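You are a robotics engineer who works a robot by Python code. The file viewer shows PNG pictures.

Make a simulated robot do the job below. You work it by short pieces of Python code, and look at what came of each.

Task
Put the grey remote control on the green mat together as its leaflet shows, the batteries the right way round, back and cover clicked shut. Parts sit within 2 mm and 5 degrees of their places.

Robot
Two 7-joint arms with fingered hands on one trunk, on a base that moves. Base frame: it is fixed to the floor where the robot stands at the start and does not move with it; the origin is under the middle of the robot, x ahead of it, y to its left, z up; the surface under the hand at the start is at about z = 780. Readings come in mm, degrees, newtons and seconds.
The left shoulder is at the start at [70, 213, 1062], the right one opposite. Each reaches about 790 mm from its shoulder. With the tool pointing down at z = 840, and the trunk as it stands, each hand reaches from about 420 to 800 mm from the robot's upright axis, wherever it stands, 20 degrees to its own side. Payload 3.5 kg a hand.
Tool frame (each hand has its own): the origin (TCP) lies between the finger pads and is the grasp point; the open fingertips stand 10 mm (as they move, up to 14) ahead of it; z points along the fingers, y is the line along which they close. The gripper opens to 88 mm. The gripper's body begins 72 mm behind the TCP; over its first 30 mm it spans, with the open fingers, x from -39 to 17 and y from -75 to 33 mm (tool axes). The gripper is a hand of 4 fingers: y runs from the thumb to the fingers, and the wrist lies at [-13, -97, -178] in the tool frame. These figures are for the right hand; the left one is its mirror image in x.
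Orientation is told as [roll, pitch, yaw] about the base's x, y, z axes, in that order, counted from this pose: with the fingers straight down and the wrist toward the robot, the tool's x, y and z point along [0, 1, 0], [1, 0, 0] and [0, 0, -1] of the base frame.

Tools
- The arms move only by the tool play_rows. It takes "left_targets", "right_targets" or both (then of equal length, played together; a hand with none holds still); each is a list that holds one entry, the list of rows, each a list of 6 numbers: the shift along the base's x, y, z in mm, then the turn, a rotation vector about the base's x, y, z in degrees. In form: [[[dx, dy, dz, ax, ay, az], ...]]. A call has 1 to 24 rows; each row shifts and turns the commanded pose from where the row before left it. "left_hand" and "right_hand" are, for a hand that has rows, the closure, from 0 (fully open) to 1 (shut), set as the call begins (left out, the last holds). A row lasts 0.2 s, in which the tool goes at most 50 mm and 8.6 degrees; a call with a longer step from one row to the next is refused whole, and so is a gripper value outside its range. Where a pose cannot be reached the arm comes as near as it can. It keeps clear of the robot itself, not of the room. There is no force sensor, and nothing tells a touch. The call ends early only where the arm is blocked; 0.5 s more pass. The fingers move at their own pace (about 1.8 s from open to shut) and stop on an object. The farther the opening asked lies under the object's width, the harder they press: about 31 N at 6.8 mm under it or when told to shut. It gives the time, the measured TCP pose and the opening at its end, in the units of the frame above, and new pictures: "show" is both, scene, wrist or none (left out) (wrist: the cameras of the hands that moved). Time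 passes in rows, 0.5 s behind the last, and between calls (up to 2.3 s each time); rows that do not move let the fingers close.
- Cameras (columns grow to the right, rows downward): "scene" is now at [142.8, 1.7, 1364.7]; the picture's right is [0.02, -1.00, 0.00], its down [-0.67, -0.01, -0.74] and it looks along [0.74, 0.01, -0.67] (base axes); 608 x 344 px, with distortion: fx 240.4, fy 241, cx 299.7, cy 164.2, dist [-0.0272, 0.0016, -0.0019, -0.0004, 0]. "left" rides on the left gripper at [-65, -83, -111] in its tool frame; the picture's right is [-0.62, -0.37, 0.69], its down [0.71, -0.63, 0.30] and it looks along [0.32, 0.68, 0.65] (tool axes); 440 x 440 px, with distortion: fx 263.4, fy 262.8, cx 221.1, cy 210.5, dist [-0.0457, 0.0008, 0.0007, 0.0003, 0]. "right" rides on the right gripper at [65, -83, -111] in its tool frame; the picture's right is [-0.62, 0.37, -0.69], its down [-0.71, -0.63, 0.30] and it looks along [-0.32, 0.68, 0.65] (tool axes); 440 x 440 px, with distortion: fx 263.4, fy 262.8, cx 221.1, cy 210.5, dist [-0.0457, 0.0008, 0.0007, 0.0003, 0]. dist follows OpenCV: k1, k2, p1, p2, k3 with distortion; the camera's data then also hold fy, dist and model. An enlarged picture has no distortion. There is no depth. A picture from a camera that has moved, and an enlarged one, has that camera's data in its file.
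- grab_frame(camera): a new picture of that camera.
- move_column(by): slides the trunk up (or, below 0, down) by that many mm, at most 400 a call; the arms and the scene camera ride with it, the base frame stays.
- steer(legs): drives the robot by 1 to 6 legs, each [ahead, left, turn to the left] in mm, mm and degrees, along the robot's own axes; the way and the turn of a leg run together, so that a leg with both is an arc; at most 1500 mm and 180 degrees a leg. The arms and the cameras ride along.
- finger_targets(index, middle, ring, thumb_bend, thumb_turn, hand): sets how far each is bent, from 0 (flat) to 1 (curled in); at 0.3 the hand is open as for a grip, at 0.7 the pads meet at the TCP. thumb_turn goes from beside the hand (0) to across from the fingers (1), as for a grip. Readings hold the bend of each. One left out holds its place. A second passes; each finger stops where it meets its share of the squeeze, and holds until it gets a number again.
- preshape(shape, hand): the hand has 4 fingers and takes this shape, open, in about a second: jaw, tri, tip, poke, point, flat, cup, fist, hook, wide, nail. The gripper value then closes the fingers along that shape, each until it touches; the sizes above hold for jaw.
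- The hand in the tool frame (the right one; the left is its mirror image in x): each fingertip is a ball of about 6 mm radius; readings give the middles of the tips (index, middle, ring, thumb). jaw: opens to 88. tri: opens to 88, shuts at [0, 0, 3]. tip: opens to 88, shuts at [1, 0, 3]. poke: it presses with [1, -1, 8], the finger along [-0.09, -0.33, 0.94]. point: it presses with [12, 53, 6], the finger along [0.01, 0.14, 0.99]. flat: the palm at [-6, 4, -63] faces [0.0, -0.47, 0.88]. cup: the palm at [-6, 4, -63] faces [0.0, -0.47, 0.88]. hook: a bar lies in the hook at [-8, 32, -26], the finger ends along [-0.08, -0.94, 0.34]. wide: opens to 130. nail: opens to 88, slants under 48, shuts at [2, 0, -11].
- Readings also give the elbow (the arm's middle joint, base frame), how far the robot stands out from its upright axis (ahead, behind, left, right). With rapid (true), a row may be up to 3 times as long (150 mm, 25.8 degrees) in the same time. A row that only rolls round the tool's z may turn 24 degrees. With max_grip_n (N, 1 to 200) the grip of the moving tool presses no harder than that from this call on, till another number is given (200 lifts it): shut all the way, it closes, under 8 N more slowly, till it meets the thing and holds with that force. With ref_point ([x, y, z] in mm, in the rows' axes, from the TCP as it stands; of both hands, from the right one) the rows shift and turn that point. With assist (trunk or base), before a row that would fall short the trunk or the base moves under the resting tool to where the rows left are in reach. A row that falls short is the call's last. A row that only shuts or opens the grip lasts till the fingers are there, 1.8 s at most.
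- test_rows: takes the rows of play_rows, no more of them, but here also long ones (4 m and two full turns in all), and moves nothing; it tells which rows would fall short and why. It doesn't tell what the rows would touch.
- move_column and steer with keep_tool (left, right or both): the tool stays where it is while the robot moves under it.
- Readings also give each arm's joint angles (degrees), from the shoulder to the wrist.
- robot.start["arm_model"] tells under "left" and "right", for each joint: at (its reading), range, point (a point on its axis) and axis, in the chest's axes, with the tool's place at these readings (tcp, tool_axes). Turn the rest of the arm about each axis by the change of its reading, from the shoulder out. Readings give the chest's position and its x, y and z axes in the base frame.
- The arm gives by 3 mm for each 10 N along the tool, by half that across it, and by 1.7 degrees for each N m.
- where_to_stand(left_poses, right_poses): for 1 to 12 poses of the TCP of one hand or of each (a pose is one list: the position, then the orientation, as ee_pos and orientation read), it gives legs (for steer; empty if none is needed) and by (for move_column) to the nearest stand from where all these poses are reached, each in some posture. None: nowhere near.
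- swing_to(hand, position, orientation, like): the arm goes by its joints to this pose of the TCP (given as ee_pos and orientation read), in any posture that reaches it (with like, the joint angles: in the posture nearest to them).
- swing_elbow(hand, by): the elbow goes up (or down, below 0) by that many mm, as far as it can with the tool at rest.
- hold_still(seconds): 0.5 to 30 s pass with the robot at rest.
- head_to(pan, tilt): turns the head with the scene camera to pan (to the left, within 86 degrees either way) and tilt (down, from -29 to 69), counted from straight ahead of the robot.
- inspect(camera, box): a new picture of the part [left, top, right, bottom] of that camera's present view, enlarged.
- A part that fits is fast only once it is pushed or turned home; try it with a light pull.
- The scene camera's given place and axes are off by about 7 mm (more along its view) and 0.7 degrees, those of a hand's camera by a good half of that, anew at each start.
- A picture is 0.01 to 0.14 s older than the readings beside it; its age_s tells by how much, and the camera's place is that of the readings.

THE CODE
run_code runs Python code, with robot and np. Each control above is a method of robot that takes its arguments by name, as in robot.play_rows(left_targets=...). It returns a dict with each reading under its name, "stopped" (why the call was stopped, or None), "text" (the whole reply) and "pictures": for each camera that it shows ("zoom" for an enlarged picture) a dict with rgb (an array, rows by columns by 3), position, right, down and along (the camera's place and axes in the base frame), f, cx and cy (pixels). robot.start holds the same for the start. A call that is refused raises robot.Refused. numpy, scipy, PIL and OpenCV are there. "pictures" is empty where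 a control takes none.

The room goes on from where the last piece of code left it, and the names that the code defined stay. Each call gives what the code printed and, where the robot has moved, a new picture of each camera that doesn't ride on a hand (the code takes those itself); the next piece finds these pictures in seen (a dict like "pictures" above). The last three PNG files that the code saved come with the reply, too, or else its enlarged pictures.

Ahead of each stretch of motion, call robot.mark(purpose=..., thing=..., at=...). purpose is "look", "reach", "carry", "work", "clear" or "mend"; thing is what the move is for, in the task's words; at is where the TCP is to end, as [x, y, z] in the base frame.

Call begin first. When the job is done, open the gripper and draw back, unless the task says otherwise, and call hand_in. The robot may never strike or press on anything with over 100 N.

Request:
begin()

```text
The code runs in /workdir/runs/start0.
time: 0.0
left_ee_pos: [440.2, 159.4, 1044.3]
left_orientation: [0.1, 0.0, 0.0]
left_opening: 87.6
left_shape: jaw
left_bend: [0.3, 0.3, 0.3, 0.3, 0.97]
left_fingertips: [[-4.8, 49.8, 1.7], [8.7, 50.0, 3.3], [23.1, 50.6, -0.2], [-0.6, -49.9, 0.8]]
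left_joint angles: [169.8, 27.5, 40.3, 124.9, 48.2, -16.8, -3.0]
left_elbow: [140.8, 334.8, 1323.5]
right_ee_pos: [485.2, -283.6, 1084.6]
right_orientation: [0.0, 0.1, 0.0]
right_opening: 87.7
right_shape: jaw
right_bend: [0.3, 0.3, 0.3, 0.3, 0.97]
right_fingertips: [[5.1, 49.2, 2.4], [-8.9, 50.1, 2.5], [-23.0, 50.5, 0.6], [0.3, -49.9, 1.0]]
right_joint angles: [169.8, -12.0, -34.0, 108.9, -36.3, -27.2, 1.3]
right_elbow: [145.5, -167.6, 1346.2]
trunk travel left (down, up): [-625.0, 215.0]
robot x, y, heading: [-1.0, -1.1, 0.1]
stands out: [549.0, 265.0, 406.0, 339.0]
chest position: [1.6, 0.8, 1060.8]
chest axes: [[1.0, 0.0, -0.0022], [0.0, 1.0, -0.0002], [0.0022, 0.0002, 1.0]]
head pan, tilt: [1.0, 41.9]
at 0 s; pictures: scene
```

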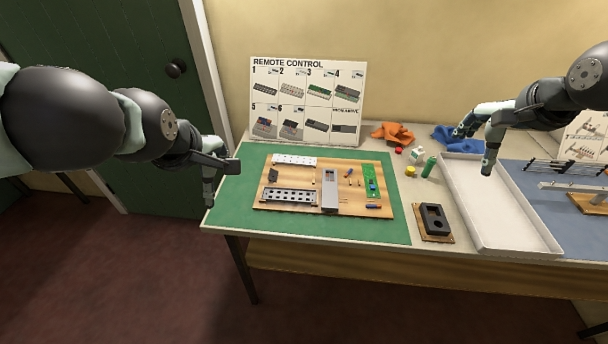

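```python
from PIL import Image
import cv2, json
def save(p,name):
    Image.fromarray(p['rgb']).save(name)
r=robot.inspect(camera='scene',box=[245,52,370,150]); p=r['pictures']['zoom']; print(p['rgb'].shape); save(p,'leaf.png')
r=robot.inspect(camera='scene',box=[245,145,400,225]); p=r['pictures']['zoom']; print(p['rgb'].shape); save(p,'board.png')
print(r['text'])
print({k:v for k,v in p.items() if k!='rgb'})
print(robot.start.keys())
print(robot.start['arm_model'])
```

```text
(346, 608, 3)
(346, 608, 3)
3.90 times; it has an f, cx and cy of its own
{'position': array([ 142.8,    1.7, 1364.7]), 'right': array([ 1.680e-02, -9.999e-01,  1.000e-04]), 'down': array([-0.6688, -0.0113, -0.7434]), 'along': array([ 0.7433,  0.0124, -0.6689]), 'f': 937.1, 'cx': 213.8, 'cy': 90.6, 'age_s': 0.119}
dict_keys(['stopped', 'text', 'time', 'left_ee_pos', 'left_orientation', 'left_opening', 'left_shape', 'left_bend', 'left_fingertips', 'left_joint angles', 'left_elbow', 'right_ee_pos', 'right_orientation', 'right_opening', 'right_shape', 'right_bend', 'right_fingertips', 'right_joint angles', 'right_elbow', 'trunk travel left (down, up)', 'robot x, y, heading', 'stands out', 'chest position', 'chest axes', 'head pan, tilt', 'pictures', 'arm_model'])
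{'left': {'at': [169.84, 27.49, 40.3, 124.89, 48.2, -16.82, -3.01], 'range': [[-66.0, 170.0], [-23.0, 147.0], [-147.0, 147.0], [2.0, 144.0], [-84.0, 84.0], [-115.0, 115.0], [-172.0, 172.0]], 'point': [[67.7, 145.2, 0.3], [67.7, 212.7, 0.3], [81.4, 253.6, 77.7], [136.5, 332.3, 262.8], [279.8, 171.0, 204.7], [338.3, 172.0, 162.2], [371.6, 172.0, 118.4]], 'axis': [[0.0, -1.0, -0.0002], [-0.9847, 0.0, 0.1743], [-0.1546, -0.4614, -0.8736], [0.5755, 0.6767, -0.4593], [0.5862, 0.0503, 0.8086], [0.0416, -0.9986, 0.032], [-0.6049, 0.0003, 0.7963]], 'slides': [False, False, False, False, False, False, False], 'tcp': [435.9, 159.4, -15.2], 'tool_axes': [[0.0003, 1.0, -0.0002], [1.0, -0.0003, 0.0039], [0.0039, -0.0002, -1.0]]}, 'right': {'at': [169.84, -11.97, -33.95, 108.87, -36.32, -27.2, 1.26], 'range': [[-66.0, 170.0], [-23.0, 147.0], [-147.0, 147.0], [2.0, 144.0], [-84.0, 84.0], [-115.0, 115.0], [-172.0, 172.0]], 'point': [[67.7, -145.6, 0.3], [67.7, -213.1, 0.3], [82.7, -194.7, 85.6], [142.1, -167.7, 283.7], [317.9, -296.6, 234.3], [383.1, -295.8, 203.0], [416.4, -295.8, 159.2]], 'axis': [[0.0, -1.0, -0.0002], [0.9847, 0.0, -0.1742], [0.1704, 0.2073, 0.9633], [0.52, 0.8115, -0.2666], [-0.432, -0.0194, -0.9017], [0.0175, -0.9998, 0.0131], [0.6045, 0.0001, -0.7966]], 'slides': [False, False, False, False, False, False, False], 'tcp': [480.6, -283.2, 25.5], 'tool_axes': [[0.0, 1.0, 0.0001], [1.0, 0.0, 0.0033], [0.0033, 0.0001, -1.0]]}}
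at 0 s; pictures: leaf.png, board.png
```

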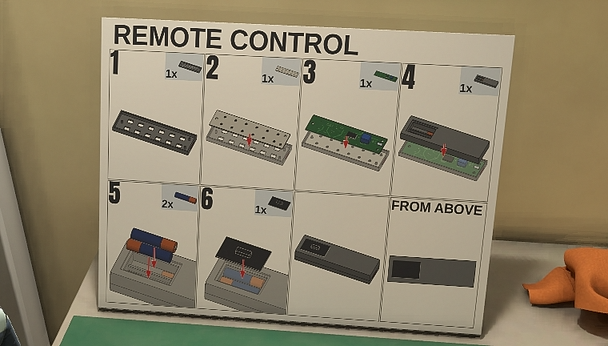

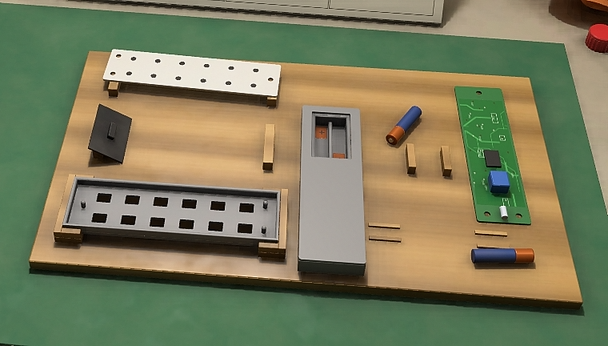

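```python
def zoom(box,cam='scene',name=None,scale=2):
    r=robot.inspect(camera=cam,box=box); p=r['pictures']['zoom']
    if name:
        im=Image.fromarray(p['rgb']); im=im.resize((im.width*scale,im.height*scale),Image.LANCZOS); im.save(name)
    return p
a=zoom([250,62,310,106],name='l1.png'); b=zoom([304,62,368,108],name='l2.png'); c=zoom([248,100,310,144],name='l3.png')
print(a['f'],b['f'],c['f'])
```

```text
1881.5 1794.4 1889.2
at 0 s; pictures: l1.png, l2.png, l3.png
```

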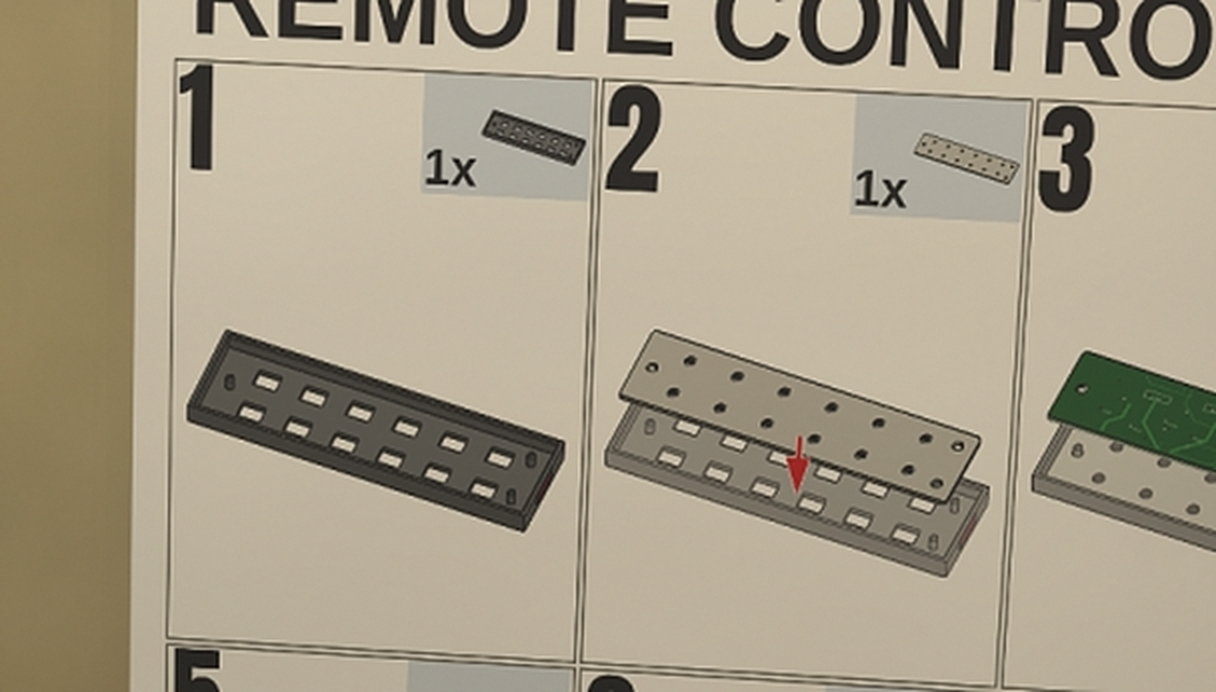

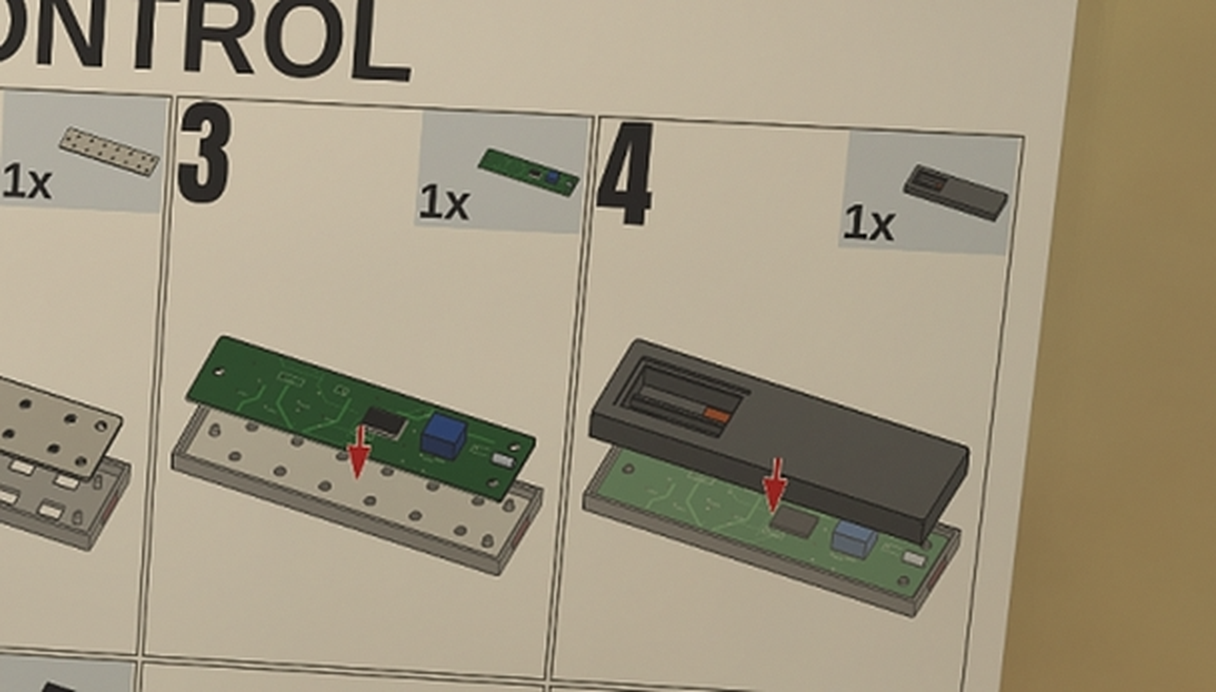

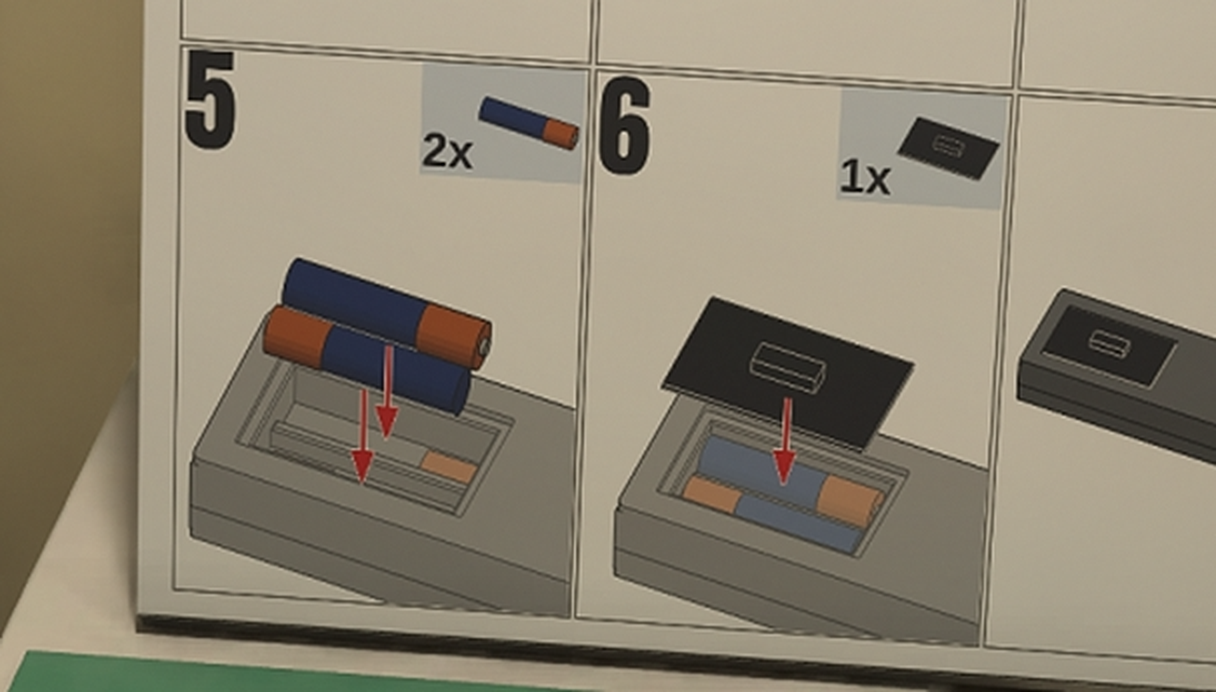

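```python
d=zoom([304,102,364,146],name='l4.png')
Z1=zoom([254,178,326,214],name='p1.png'); Z2=zoom([258,148,326,188],name='p2.png')
print(Z1['f'],Z2['f'])
```

```text
2023.8 2079.4
at 0 s; pictures: l4.png, p1.png, p2.png
```

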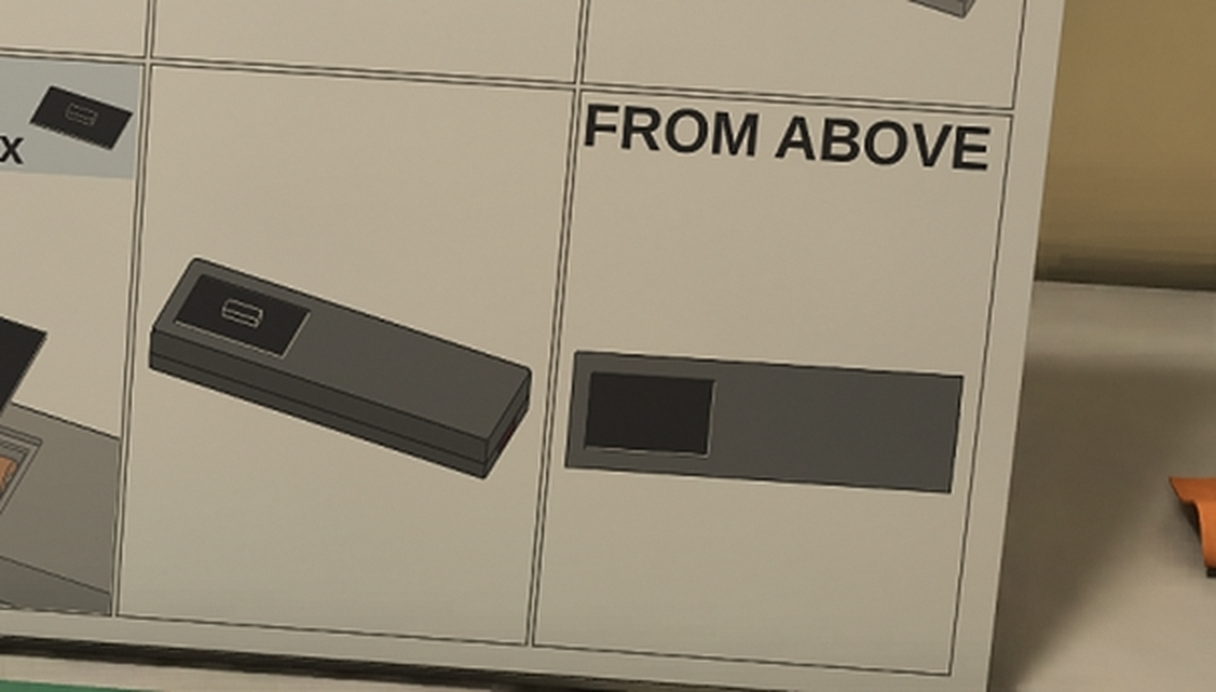

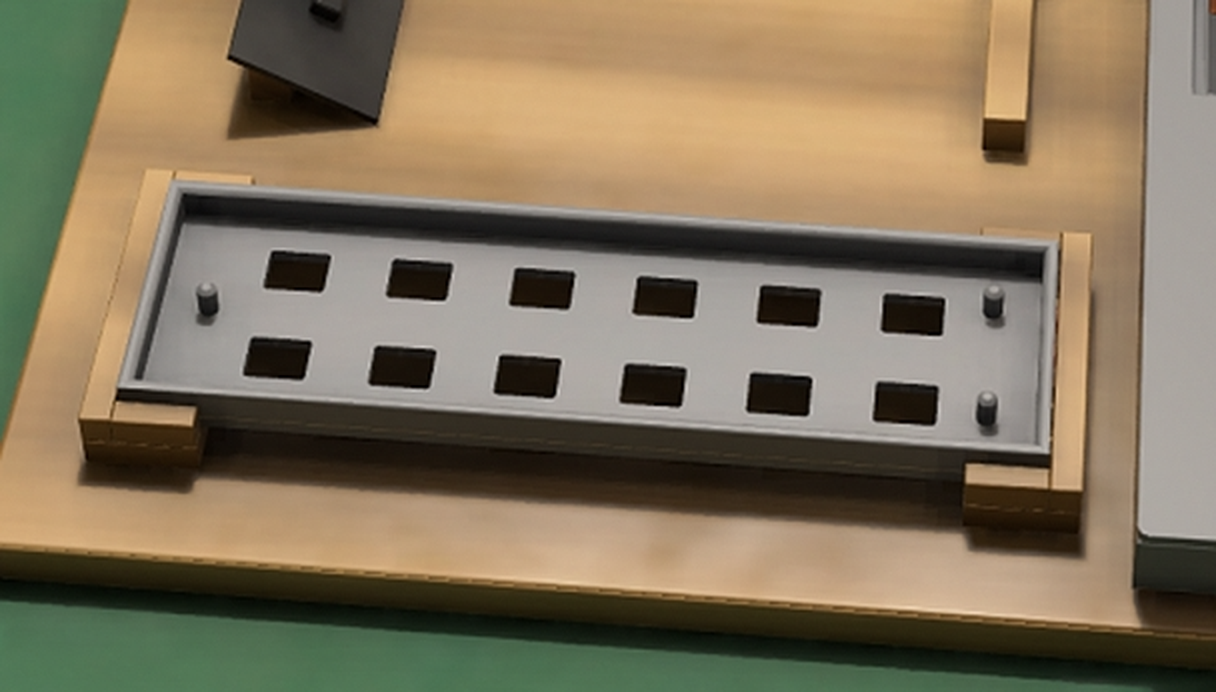

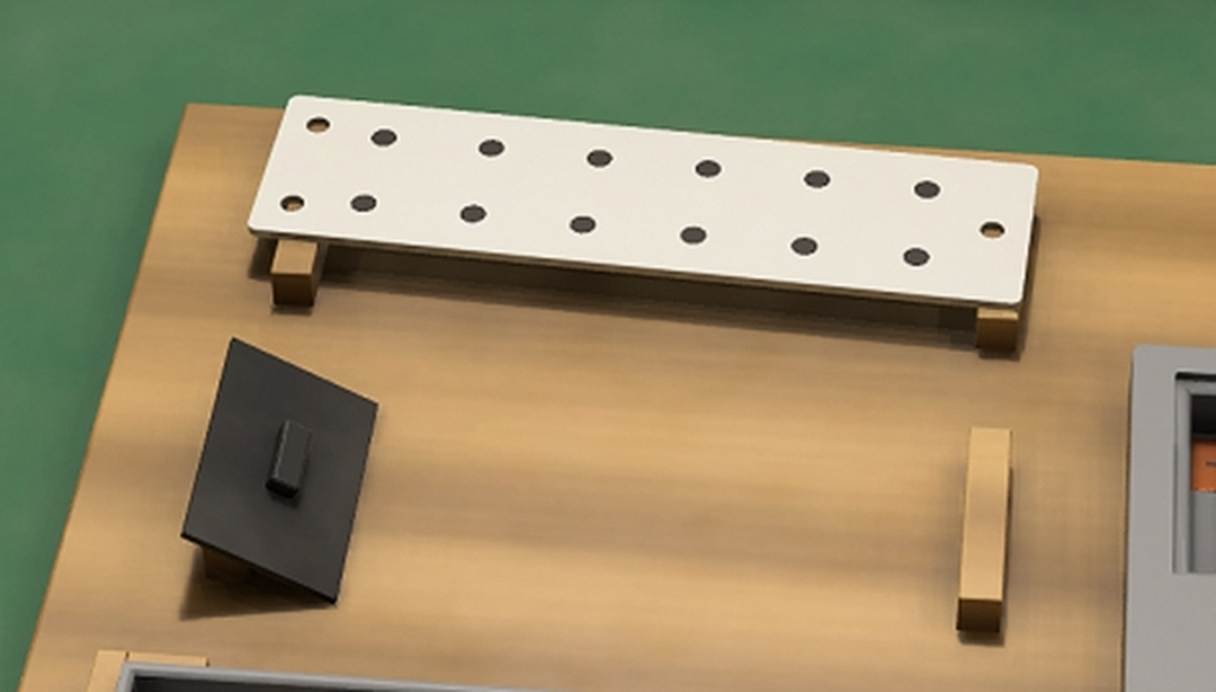

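```python
Z3=zoom([310,163,370,218],name='p3.png'); Z4=zoom([340,160,400,215],name='p4.png'); Z5=zoom([312,164,362,194],name='p5.png')
print(Z3['f'],Z4['f'],Z5['f'])
```

```text
1506.5 1501.6 2766.3
at 0 s; pictures: p3.png, p4.png, p5.png
```

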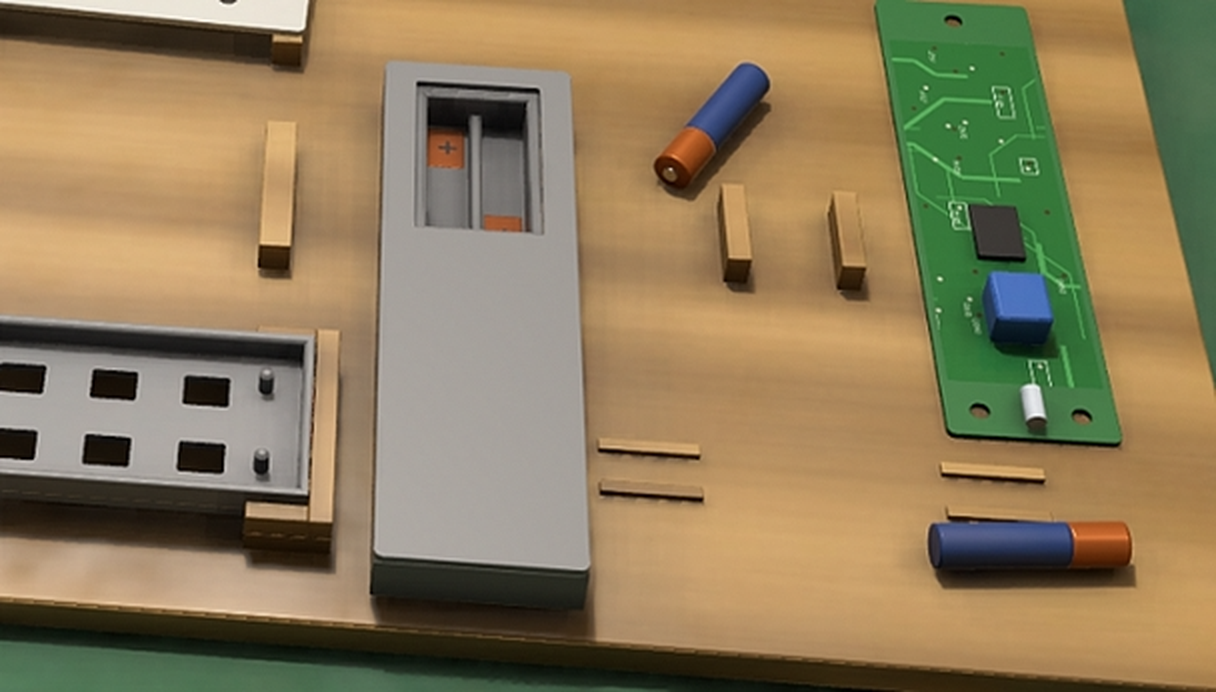

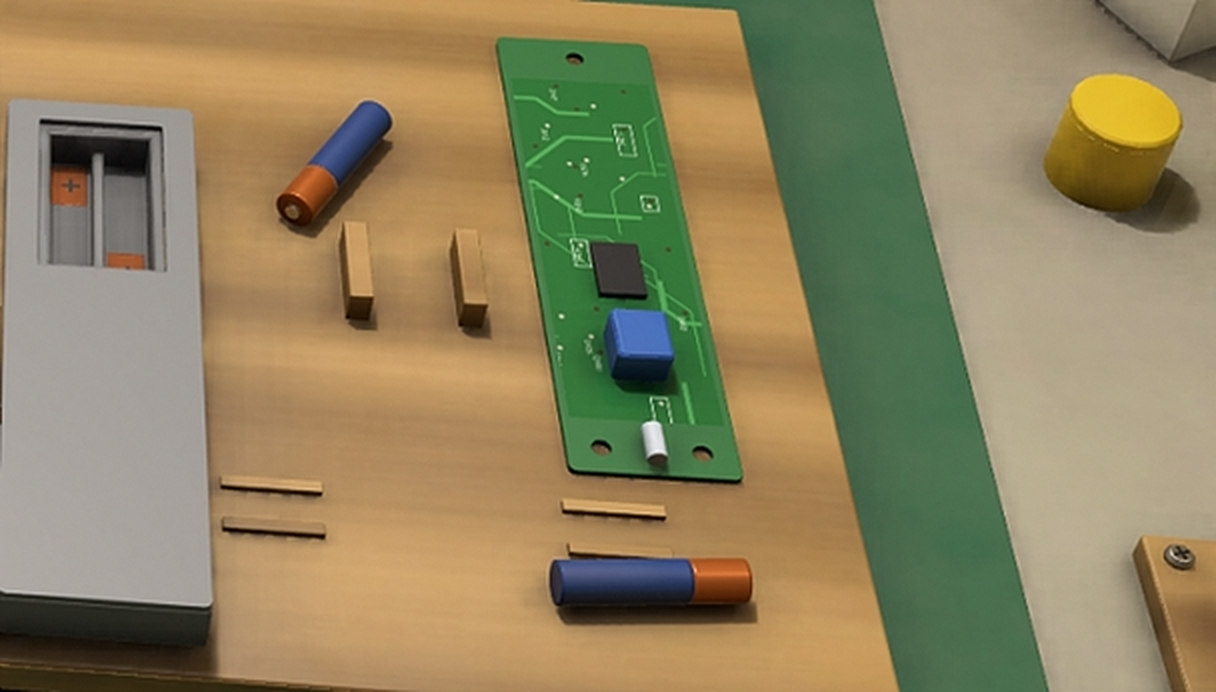

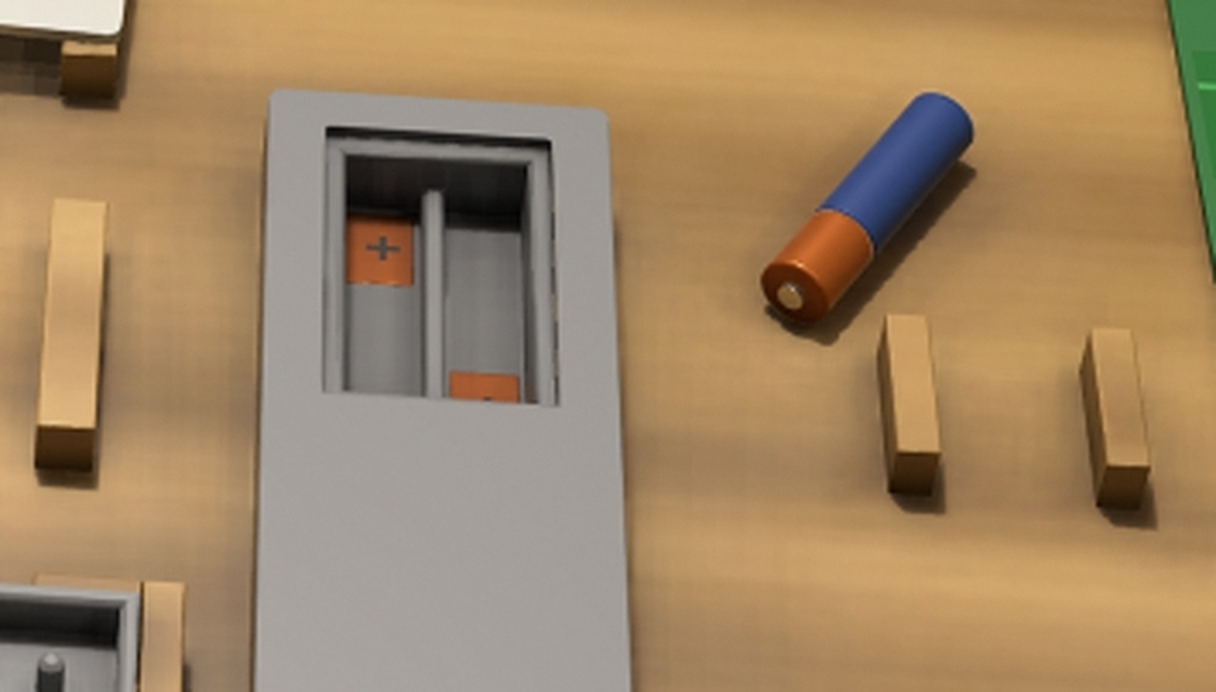

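```python
L0=robot.grab_frame(camera='left')['pictures']['left']; R0=robot.grab_frame(camera='right')['pictures']['right']
def big(p,name,s=2):
    im=Image.fromarray(p['rgb']); im.resize((im.width*s,im.height*s),Image.LANCZOS).save(name)
big(L0,'L0.png'); big(R0,'R0.png')
print({k:v for k,v in L0.items() if k!='rgb'}); print({k:v for k,v in R0.items() if k!='rgb'})
def ray(p,u,v,s=1):
    u=(u+0.5)/s-0.5; v=(v+0.5)/s-0.5
    x=(u-p['cx'])/p['f']; y=(v-p['cy'])/p.get('fy',p['f'])
    if p.get('dist') is not None:
        xy=cv2.undistortPoints(np.array([[[x,y]]],float),np.eye(3),np.array(p['dist'],float))[0,0]; x,y=xy
    d=np.array(p['along'])+x*np.array(p['right'])+y*np.array(p['down'])
    return np.array(p['position'],float),d/np.linalg.norm(d)
def onz(p,u,v,z,s=2):
    o,d=ray(p,u,v,s); return o+d*(z-o[2])/d[2]
np.set_printoptions(precision=1,suppress=True)
for z in (800,812):
  print(z)
  print('shell',[onz(Z1,*q,z) for q in [(175,181),(1060,241),(1050,453),(118,388)]])
  print('keypad',[onz(Z2,*q,z) for q in [(290,95),(1040,165),(1022,304),(247,231)]])
  print('back',[onz(Z3,*q,z) for q in [(386,61),(571,72),(590,571),(372,556)]])
  print('pcb',[onz(Z4,*q,z) for q in [(497,37),(648,44),(743,480),(567,471)]])
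  print('cover',[onz(Z2,*q,z) for q in [(233,338),(378,404),(336,600),(183,535)]])
```

```text
{'position': array([ 357. ,   93.3, 1155.7]), 'right': array([-0.3675, -0.6205, -0.6928]), 'down': array([-0.63  ,  0.7141, -0.3055]), 'along': array([ 0.6842,  0.3241, -0.6533]), 'f': 263.4, 'cx': 221.1, 'cy': 210.5, 'fy': 262.8, 'dist': array([-0.0457,  0.0008,  0.0007,  0.0003,  0.    ]), 'model': 'radial', 'age_s': 0.112}
{'position': array([ 401.3, -217.4, 1196.4]), 'right': array([ 0.3693, -0.6206,  0.6917]), 'down': array([-0.6316, -0.7136, -0.303 ]), 'along': array([ 0.6816, -0.325 , -0.6555]), 'f': 263.4, 'cx': 221.1, 'cy': 210.5, 'fy': 262.8, 'dist': array([-0.0457,  0.0008,  0.0007,  0.0003,  0.    ]), 'model': 'radial', 'age_s': 0.112}
800
shell [array([663.4, 123.5, 800. ]), array([651.1, -43.5, 800. ]), array([600.8, -39.9, 800. ]), array([612.8, 127.3, 800. ])]
keypad [array([827.8, 109.5, 800. ]), array([807.4, -49.8, 800. ]), array([764.1, -44.6, 800. ]), array([783.7, 114.1, 800. ])]
back [array([752.6, -66.5, 800. ]), array([ 749.1, -117.1,  800. ]), array([ 578.9, -104.6,  800. ]), array([582.4, -54.2, 800. ])]
pcb [array([ 780.6, -205.8,  800. ]), array([ 778.4, -247.9,  800. ]), array([ 619.4, -237.4,  800. ]), array([ 621.6, -195.2,  800. ])]
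cover [array([751.3, 113.5, 800. ]), array([732.7,  82.9, 800. ]), array([679.6,  86.5, 800. ]), array([696.1, 117. , 800. ])]
812
shell [array([652.4, 120.9, 812. ]), array([640.3, -42.5, 812. ]), array([591., -39., 812.]), array([602.8, 124.7, 812. ])]
keypad [array([813.2, 107.2, 812. ]), array([793.3, -48.7, 812. ]), array([750.9, -43.6, 812. ]), array([770.1, 111.7, 812. ])]
back [array([739.7, -65.1, 812. ]), array([ 736.2, -114.5,  812. ]), array([ 569.7, -102.4,  812. ]), array([573.1, -53. , 812. ])]
pcb [array([ 767.1, -201.4,  812. ]), array([ 764.9, -242.6,  812. ]), array([ 609.3, -232.3,  812. ]), array([ 611.4, -191. ,  812. ])]
cover [array([738.4, 111.1, 812. ]), array([720.2,  81.2, 812. ]), array([668.2,  84.7, 812. ]), array([684.3, 114.6, 812. ])]
at 0 s; pictures: L0.png, R0.png
```

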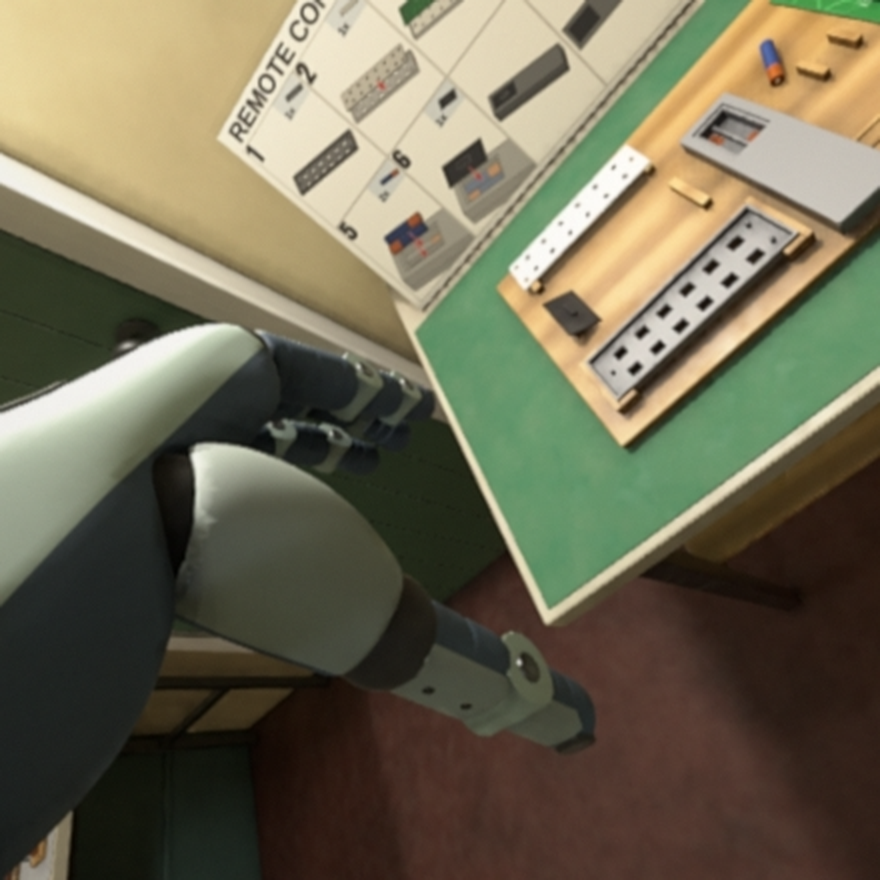

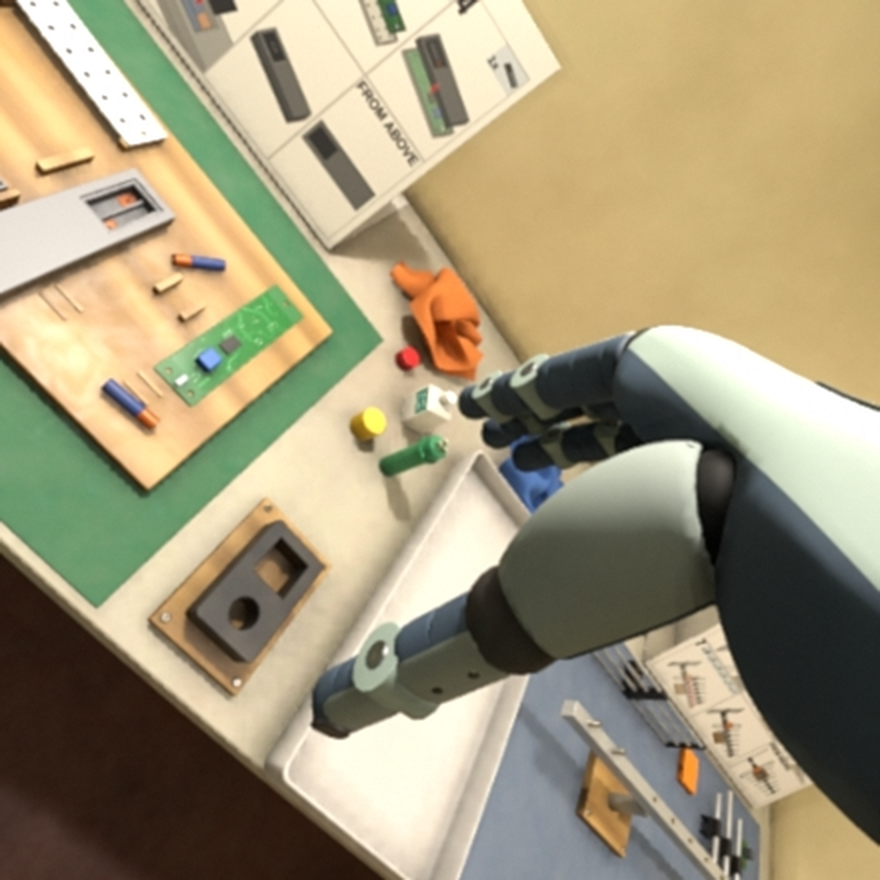

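```python
LZ1=zoom([280,90,420,230],'left','a1.png'); LZ2=zoom([245,60,345,180],'left','a2.png'); RZ1=zoom([40,110,170,240],'right','a3.png')
for p in (LZ1,LZ2,RZ1): print(p['rgb'].shape,{k:v for k,v in p.items() if k!='rgb'})
```

```text
(440, 440, 3) {'position': array([ 357. ,   93.3, 1155.7]), 'right': array([-0.4, -0.6, -0.7]), 'down': array([-0.6,  0.7, -0.3]), 'along': array([ 0.7,  0.3, -0.7]), 'f': 784.9, 'cx': -176.1, 'cy': 377.5, 'age_s': 0.112}
(440, 440, 3) {'position': array([ 357. ,   93.3, 1155.7]), 'right': array([-0.4, -0.6, -0.7]), 'down': array([-0.6,  0.7, -0.3]), 'along': array([ 0.7,  0.3, -0.7]), 'f': 931.0, 'cx': -47.3, 'cy': 548.1, 'age_s': 0.112}
(440, 440, 3) {'position': array([ 401.3, -217.4, 1196.4]), 'right': array([ 0.4, -0.6,  0.7]), 'down': array([-0.6, -0.7, -0.3]), 'along': array([ 0.7, -0.3, -0.7]), 'f': 854.3, 'cx': 606.1, 'cy': 339.7, 'age_s': 0.112}
at 0 s; pictures: a1.png, a2.png, a3.png
```

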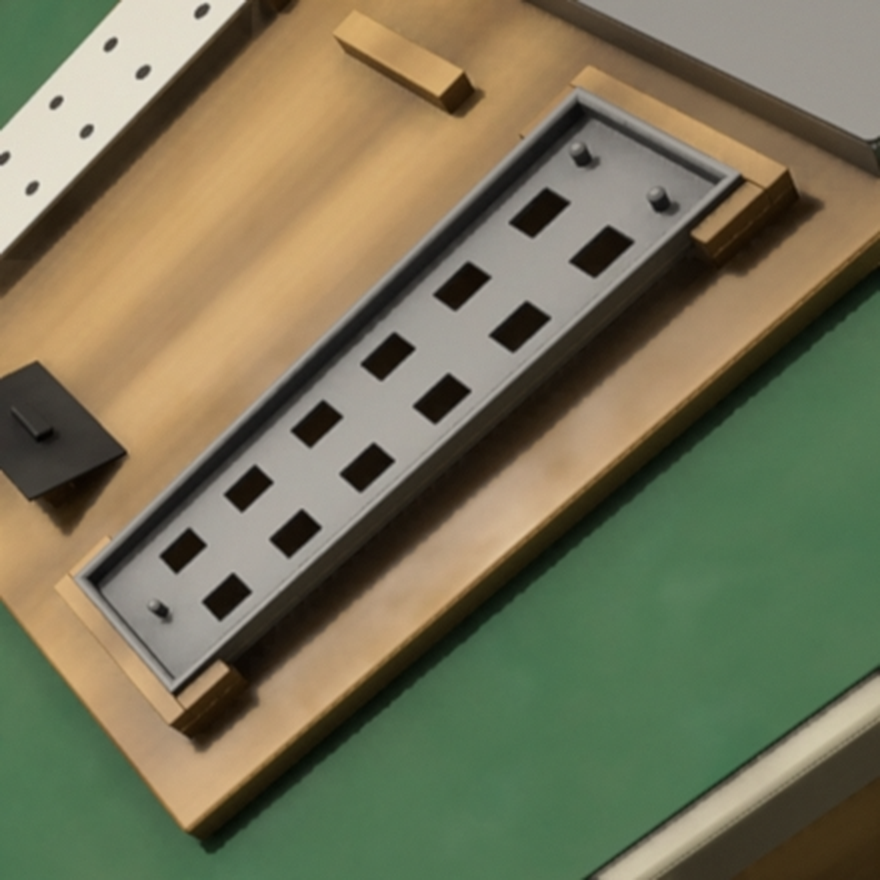

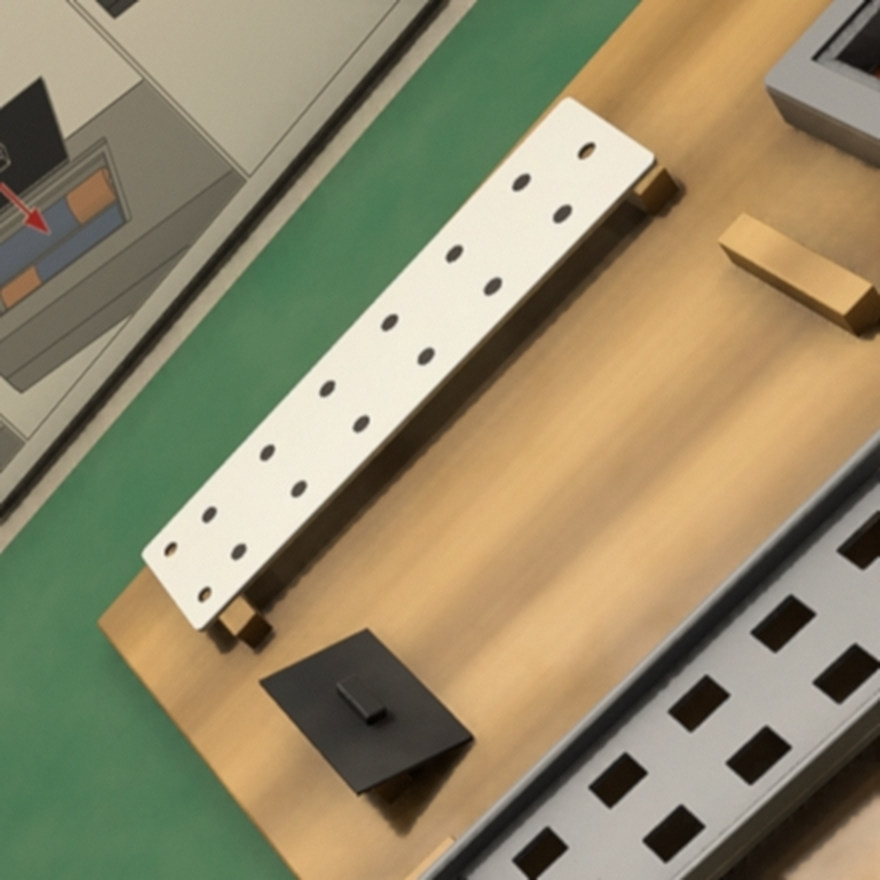

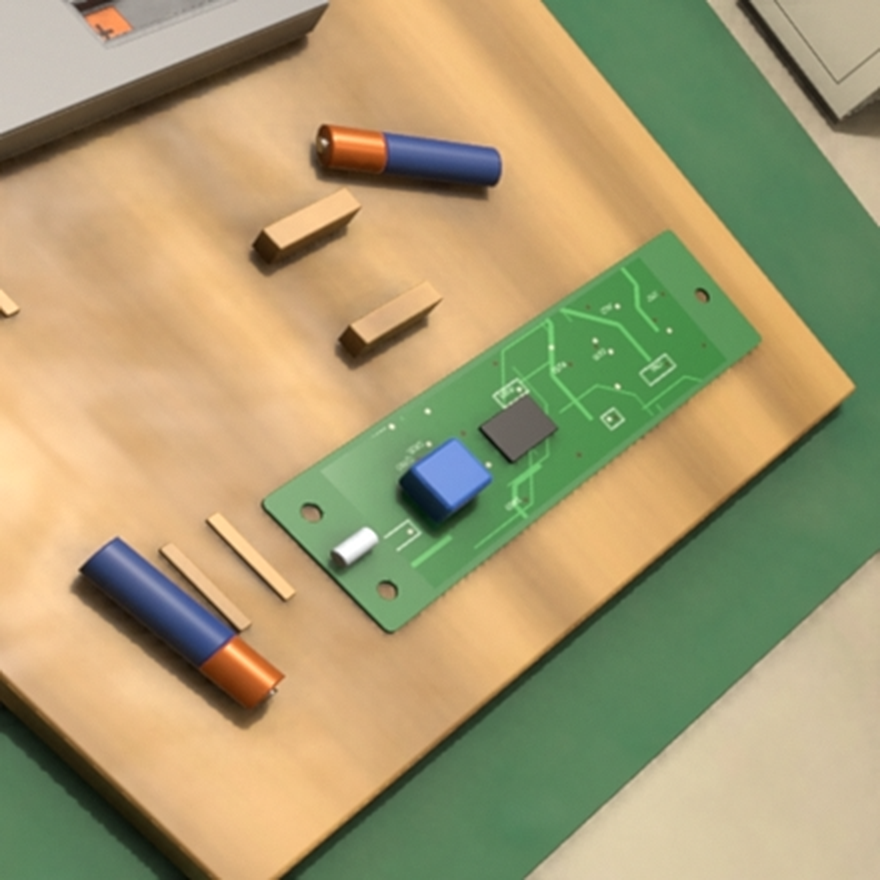

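```python
RZ2=zoom([0,0,110,130],'right','a1.png'); LZ3=zoom([330,0,440,120],'left','a2.png'); SZ=zoom([245,145,405,225],name='a3.png')
for p in (RZ2,LZ3): print(p['rgb'].shape,{k:v for k,v in p.items() if k!='rgb'})
```

```text
(440, 440, 3) {'position': array([ 401.3, -217.4, 1196.4]), 'right': array([ 0.4, -0.6,  0.7]), 'down': array([-0.6, -0.7, -0.3]), 'along': array([ 0.7, -0.3, -0.7]), 'f': 795.7, 'cx': 749.9, 'cy': 687.2, 'age_s': 0.112}
(440, 440, 3) {'position': array([ 357. ,   93.3, 1155.7]), 'right': array([-0.4, -0.6, -0.7]), 'down': array([-0.6,  0.7, -0.3]), 'along': array([ 0.7,  0.3, -0.7]), 'f': 858.9, 'cx': -343.3, 'cy': 740.0, 'age_s': 0.112}
at 0 s; pictures: a1.png, a2.png, a3.png
```

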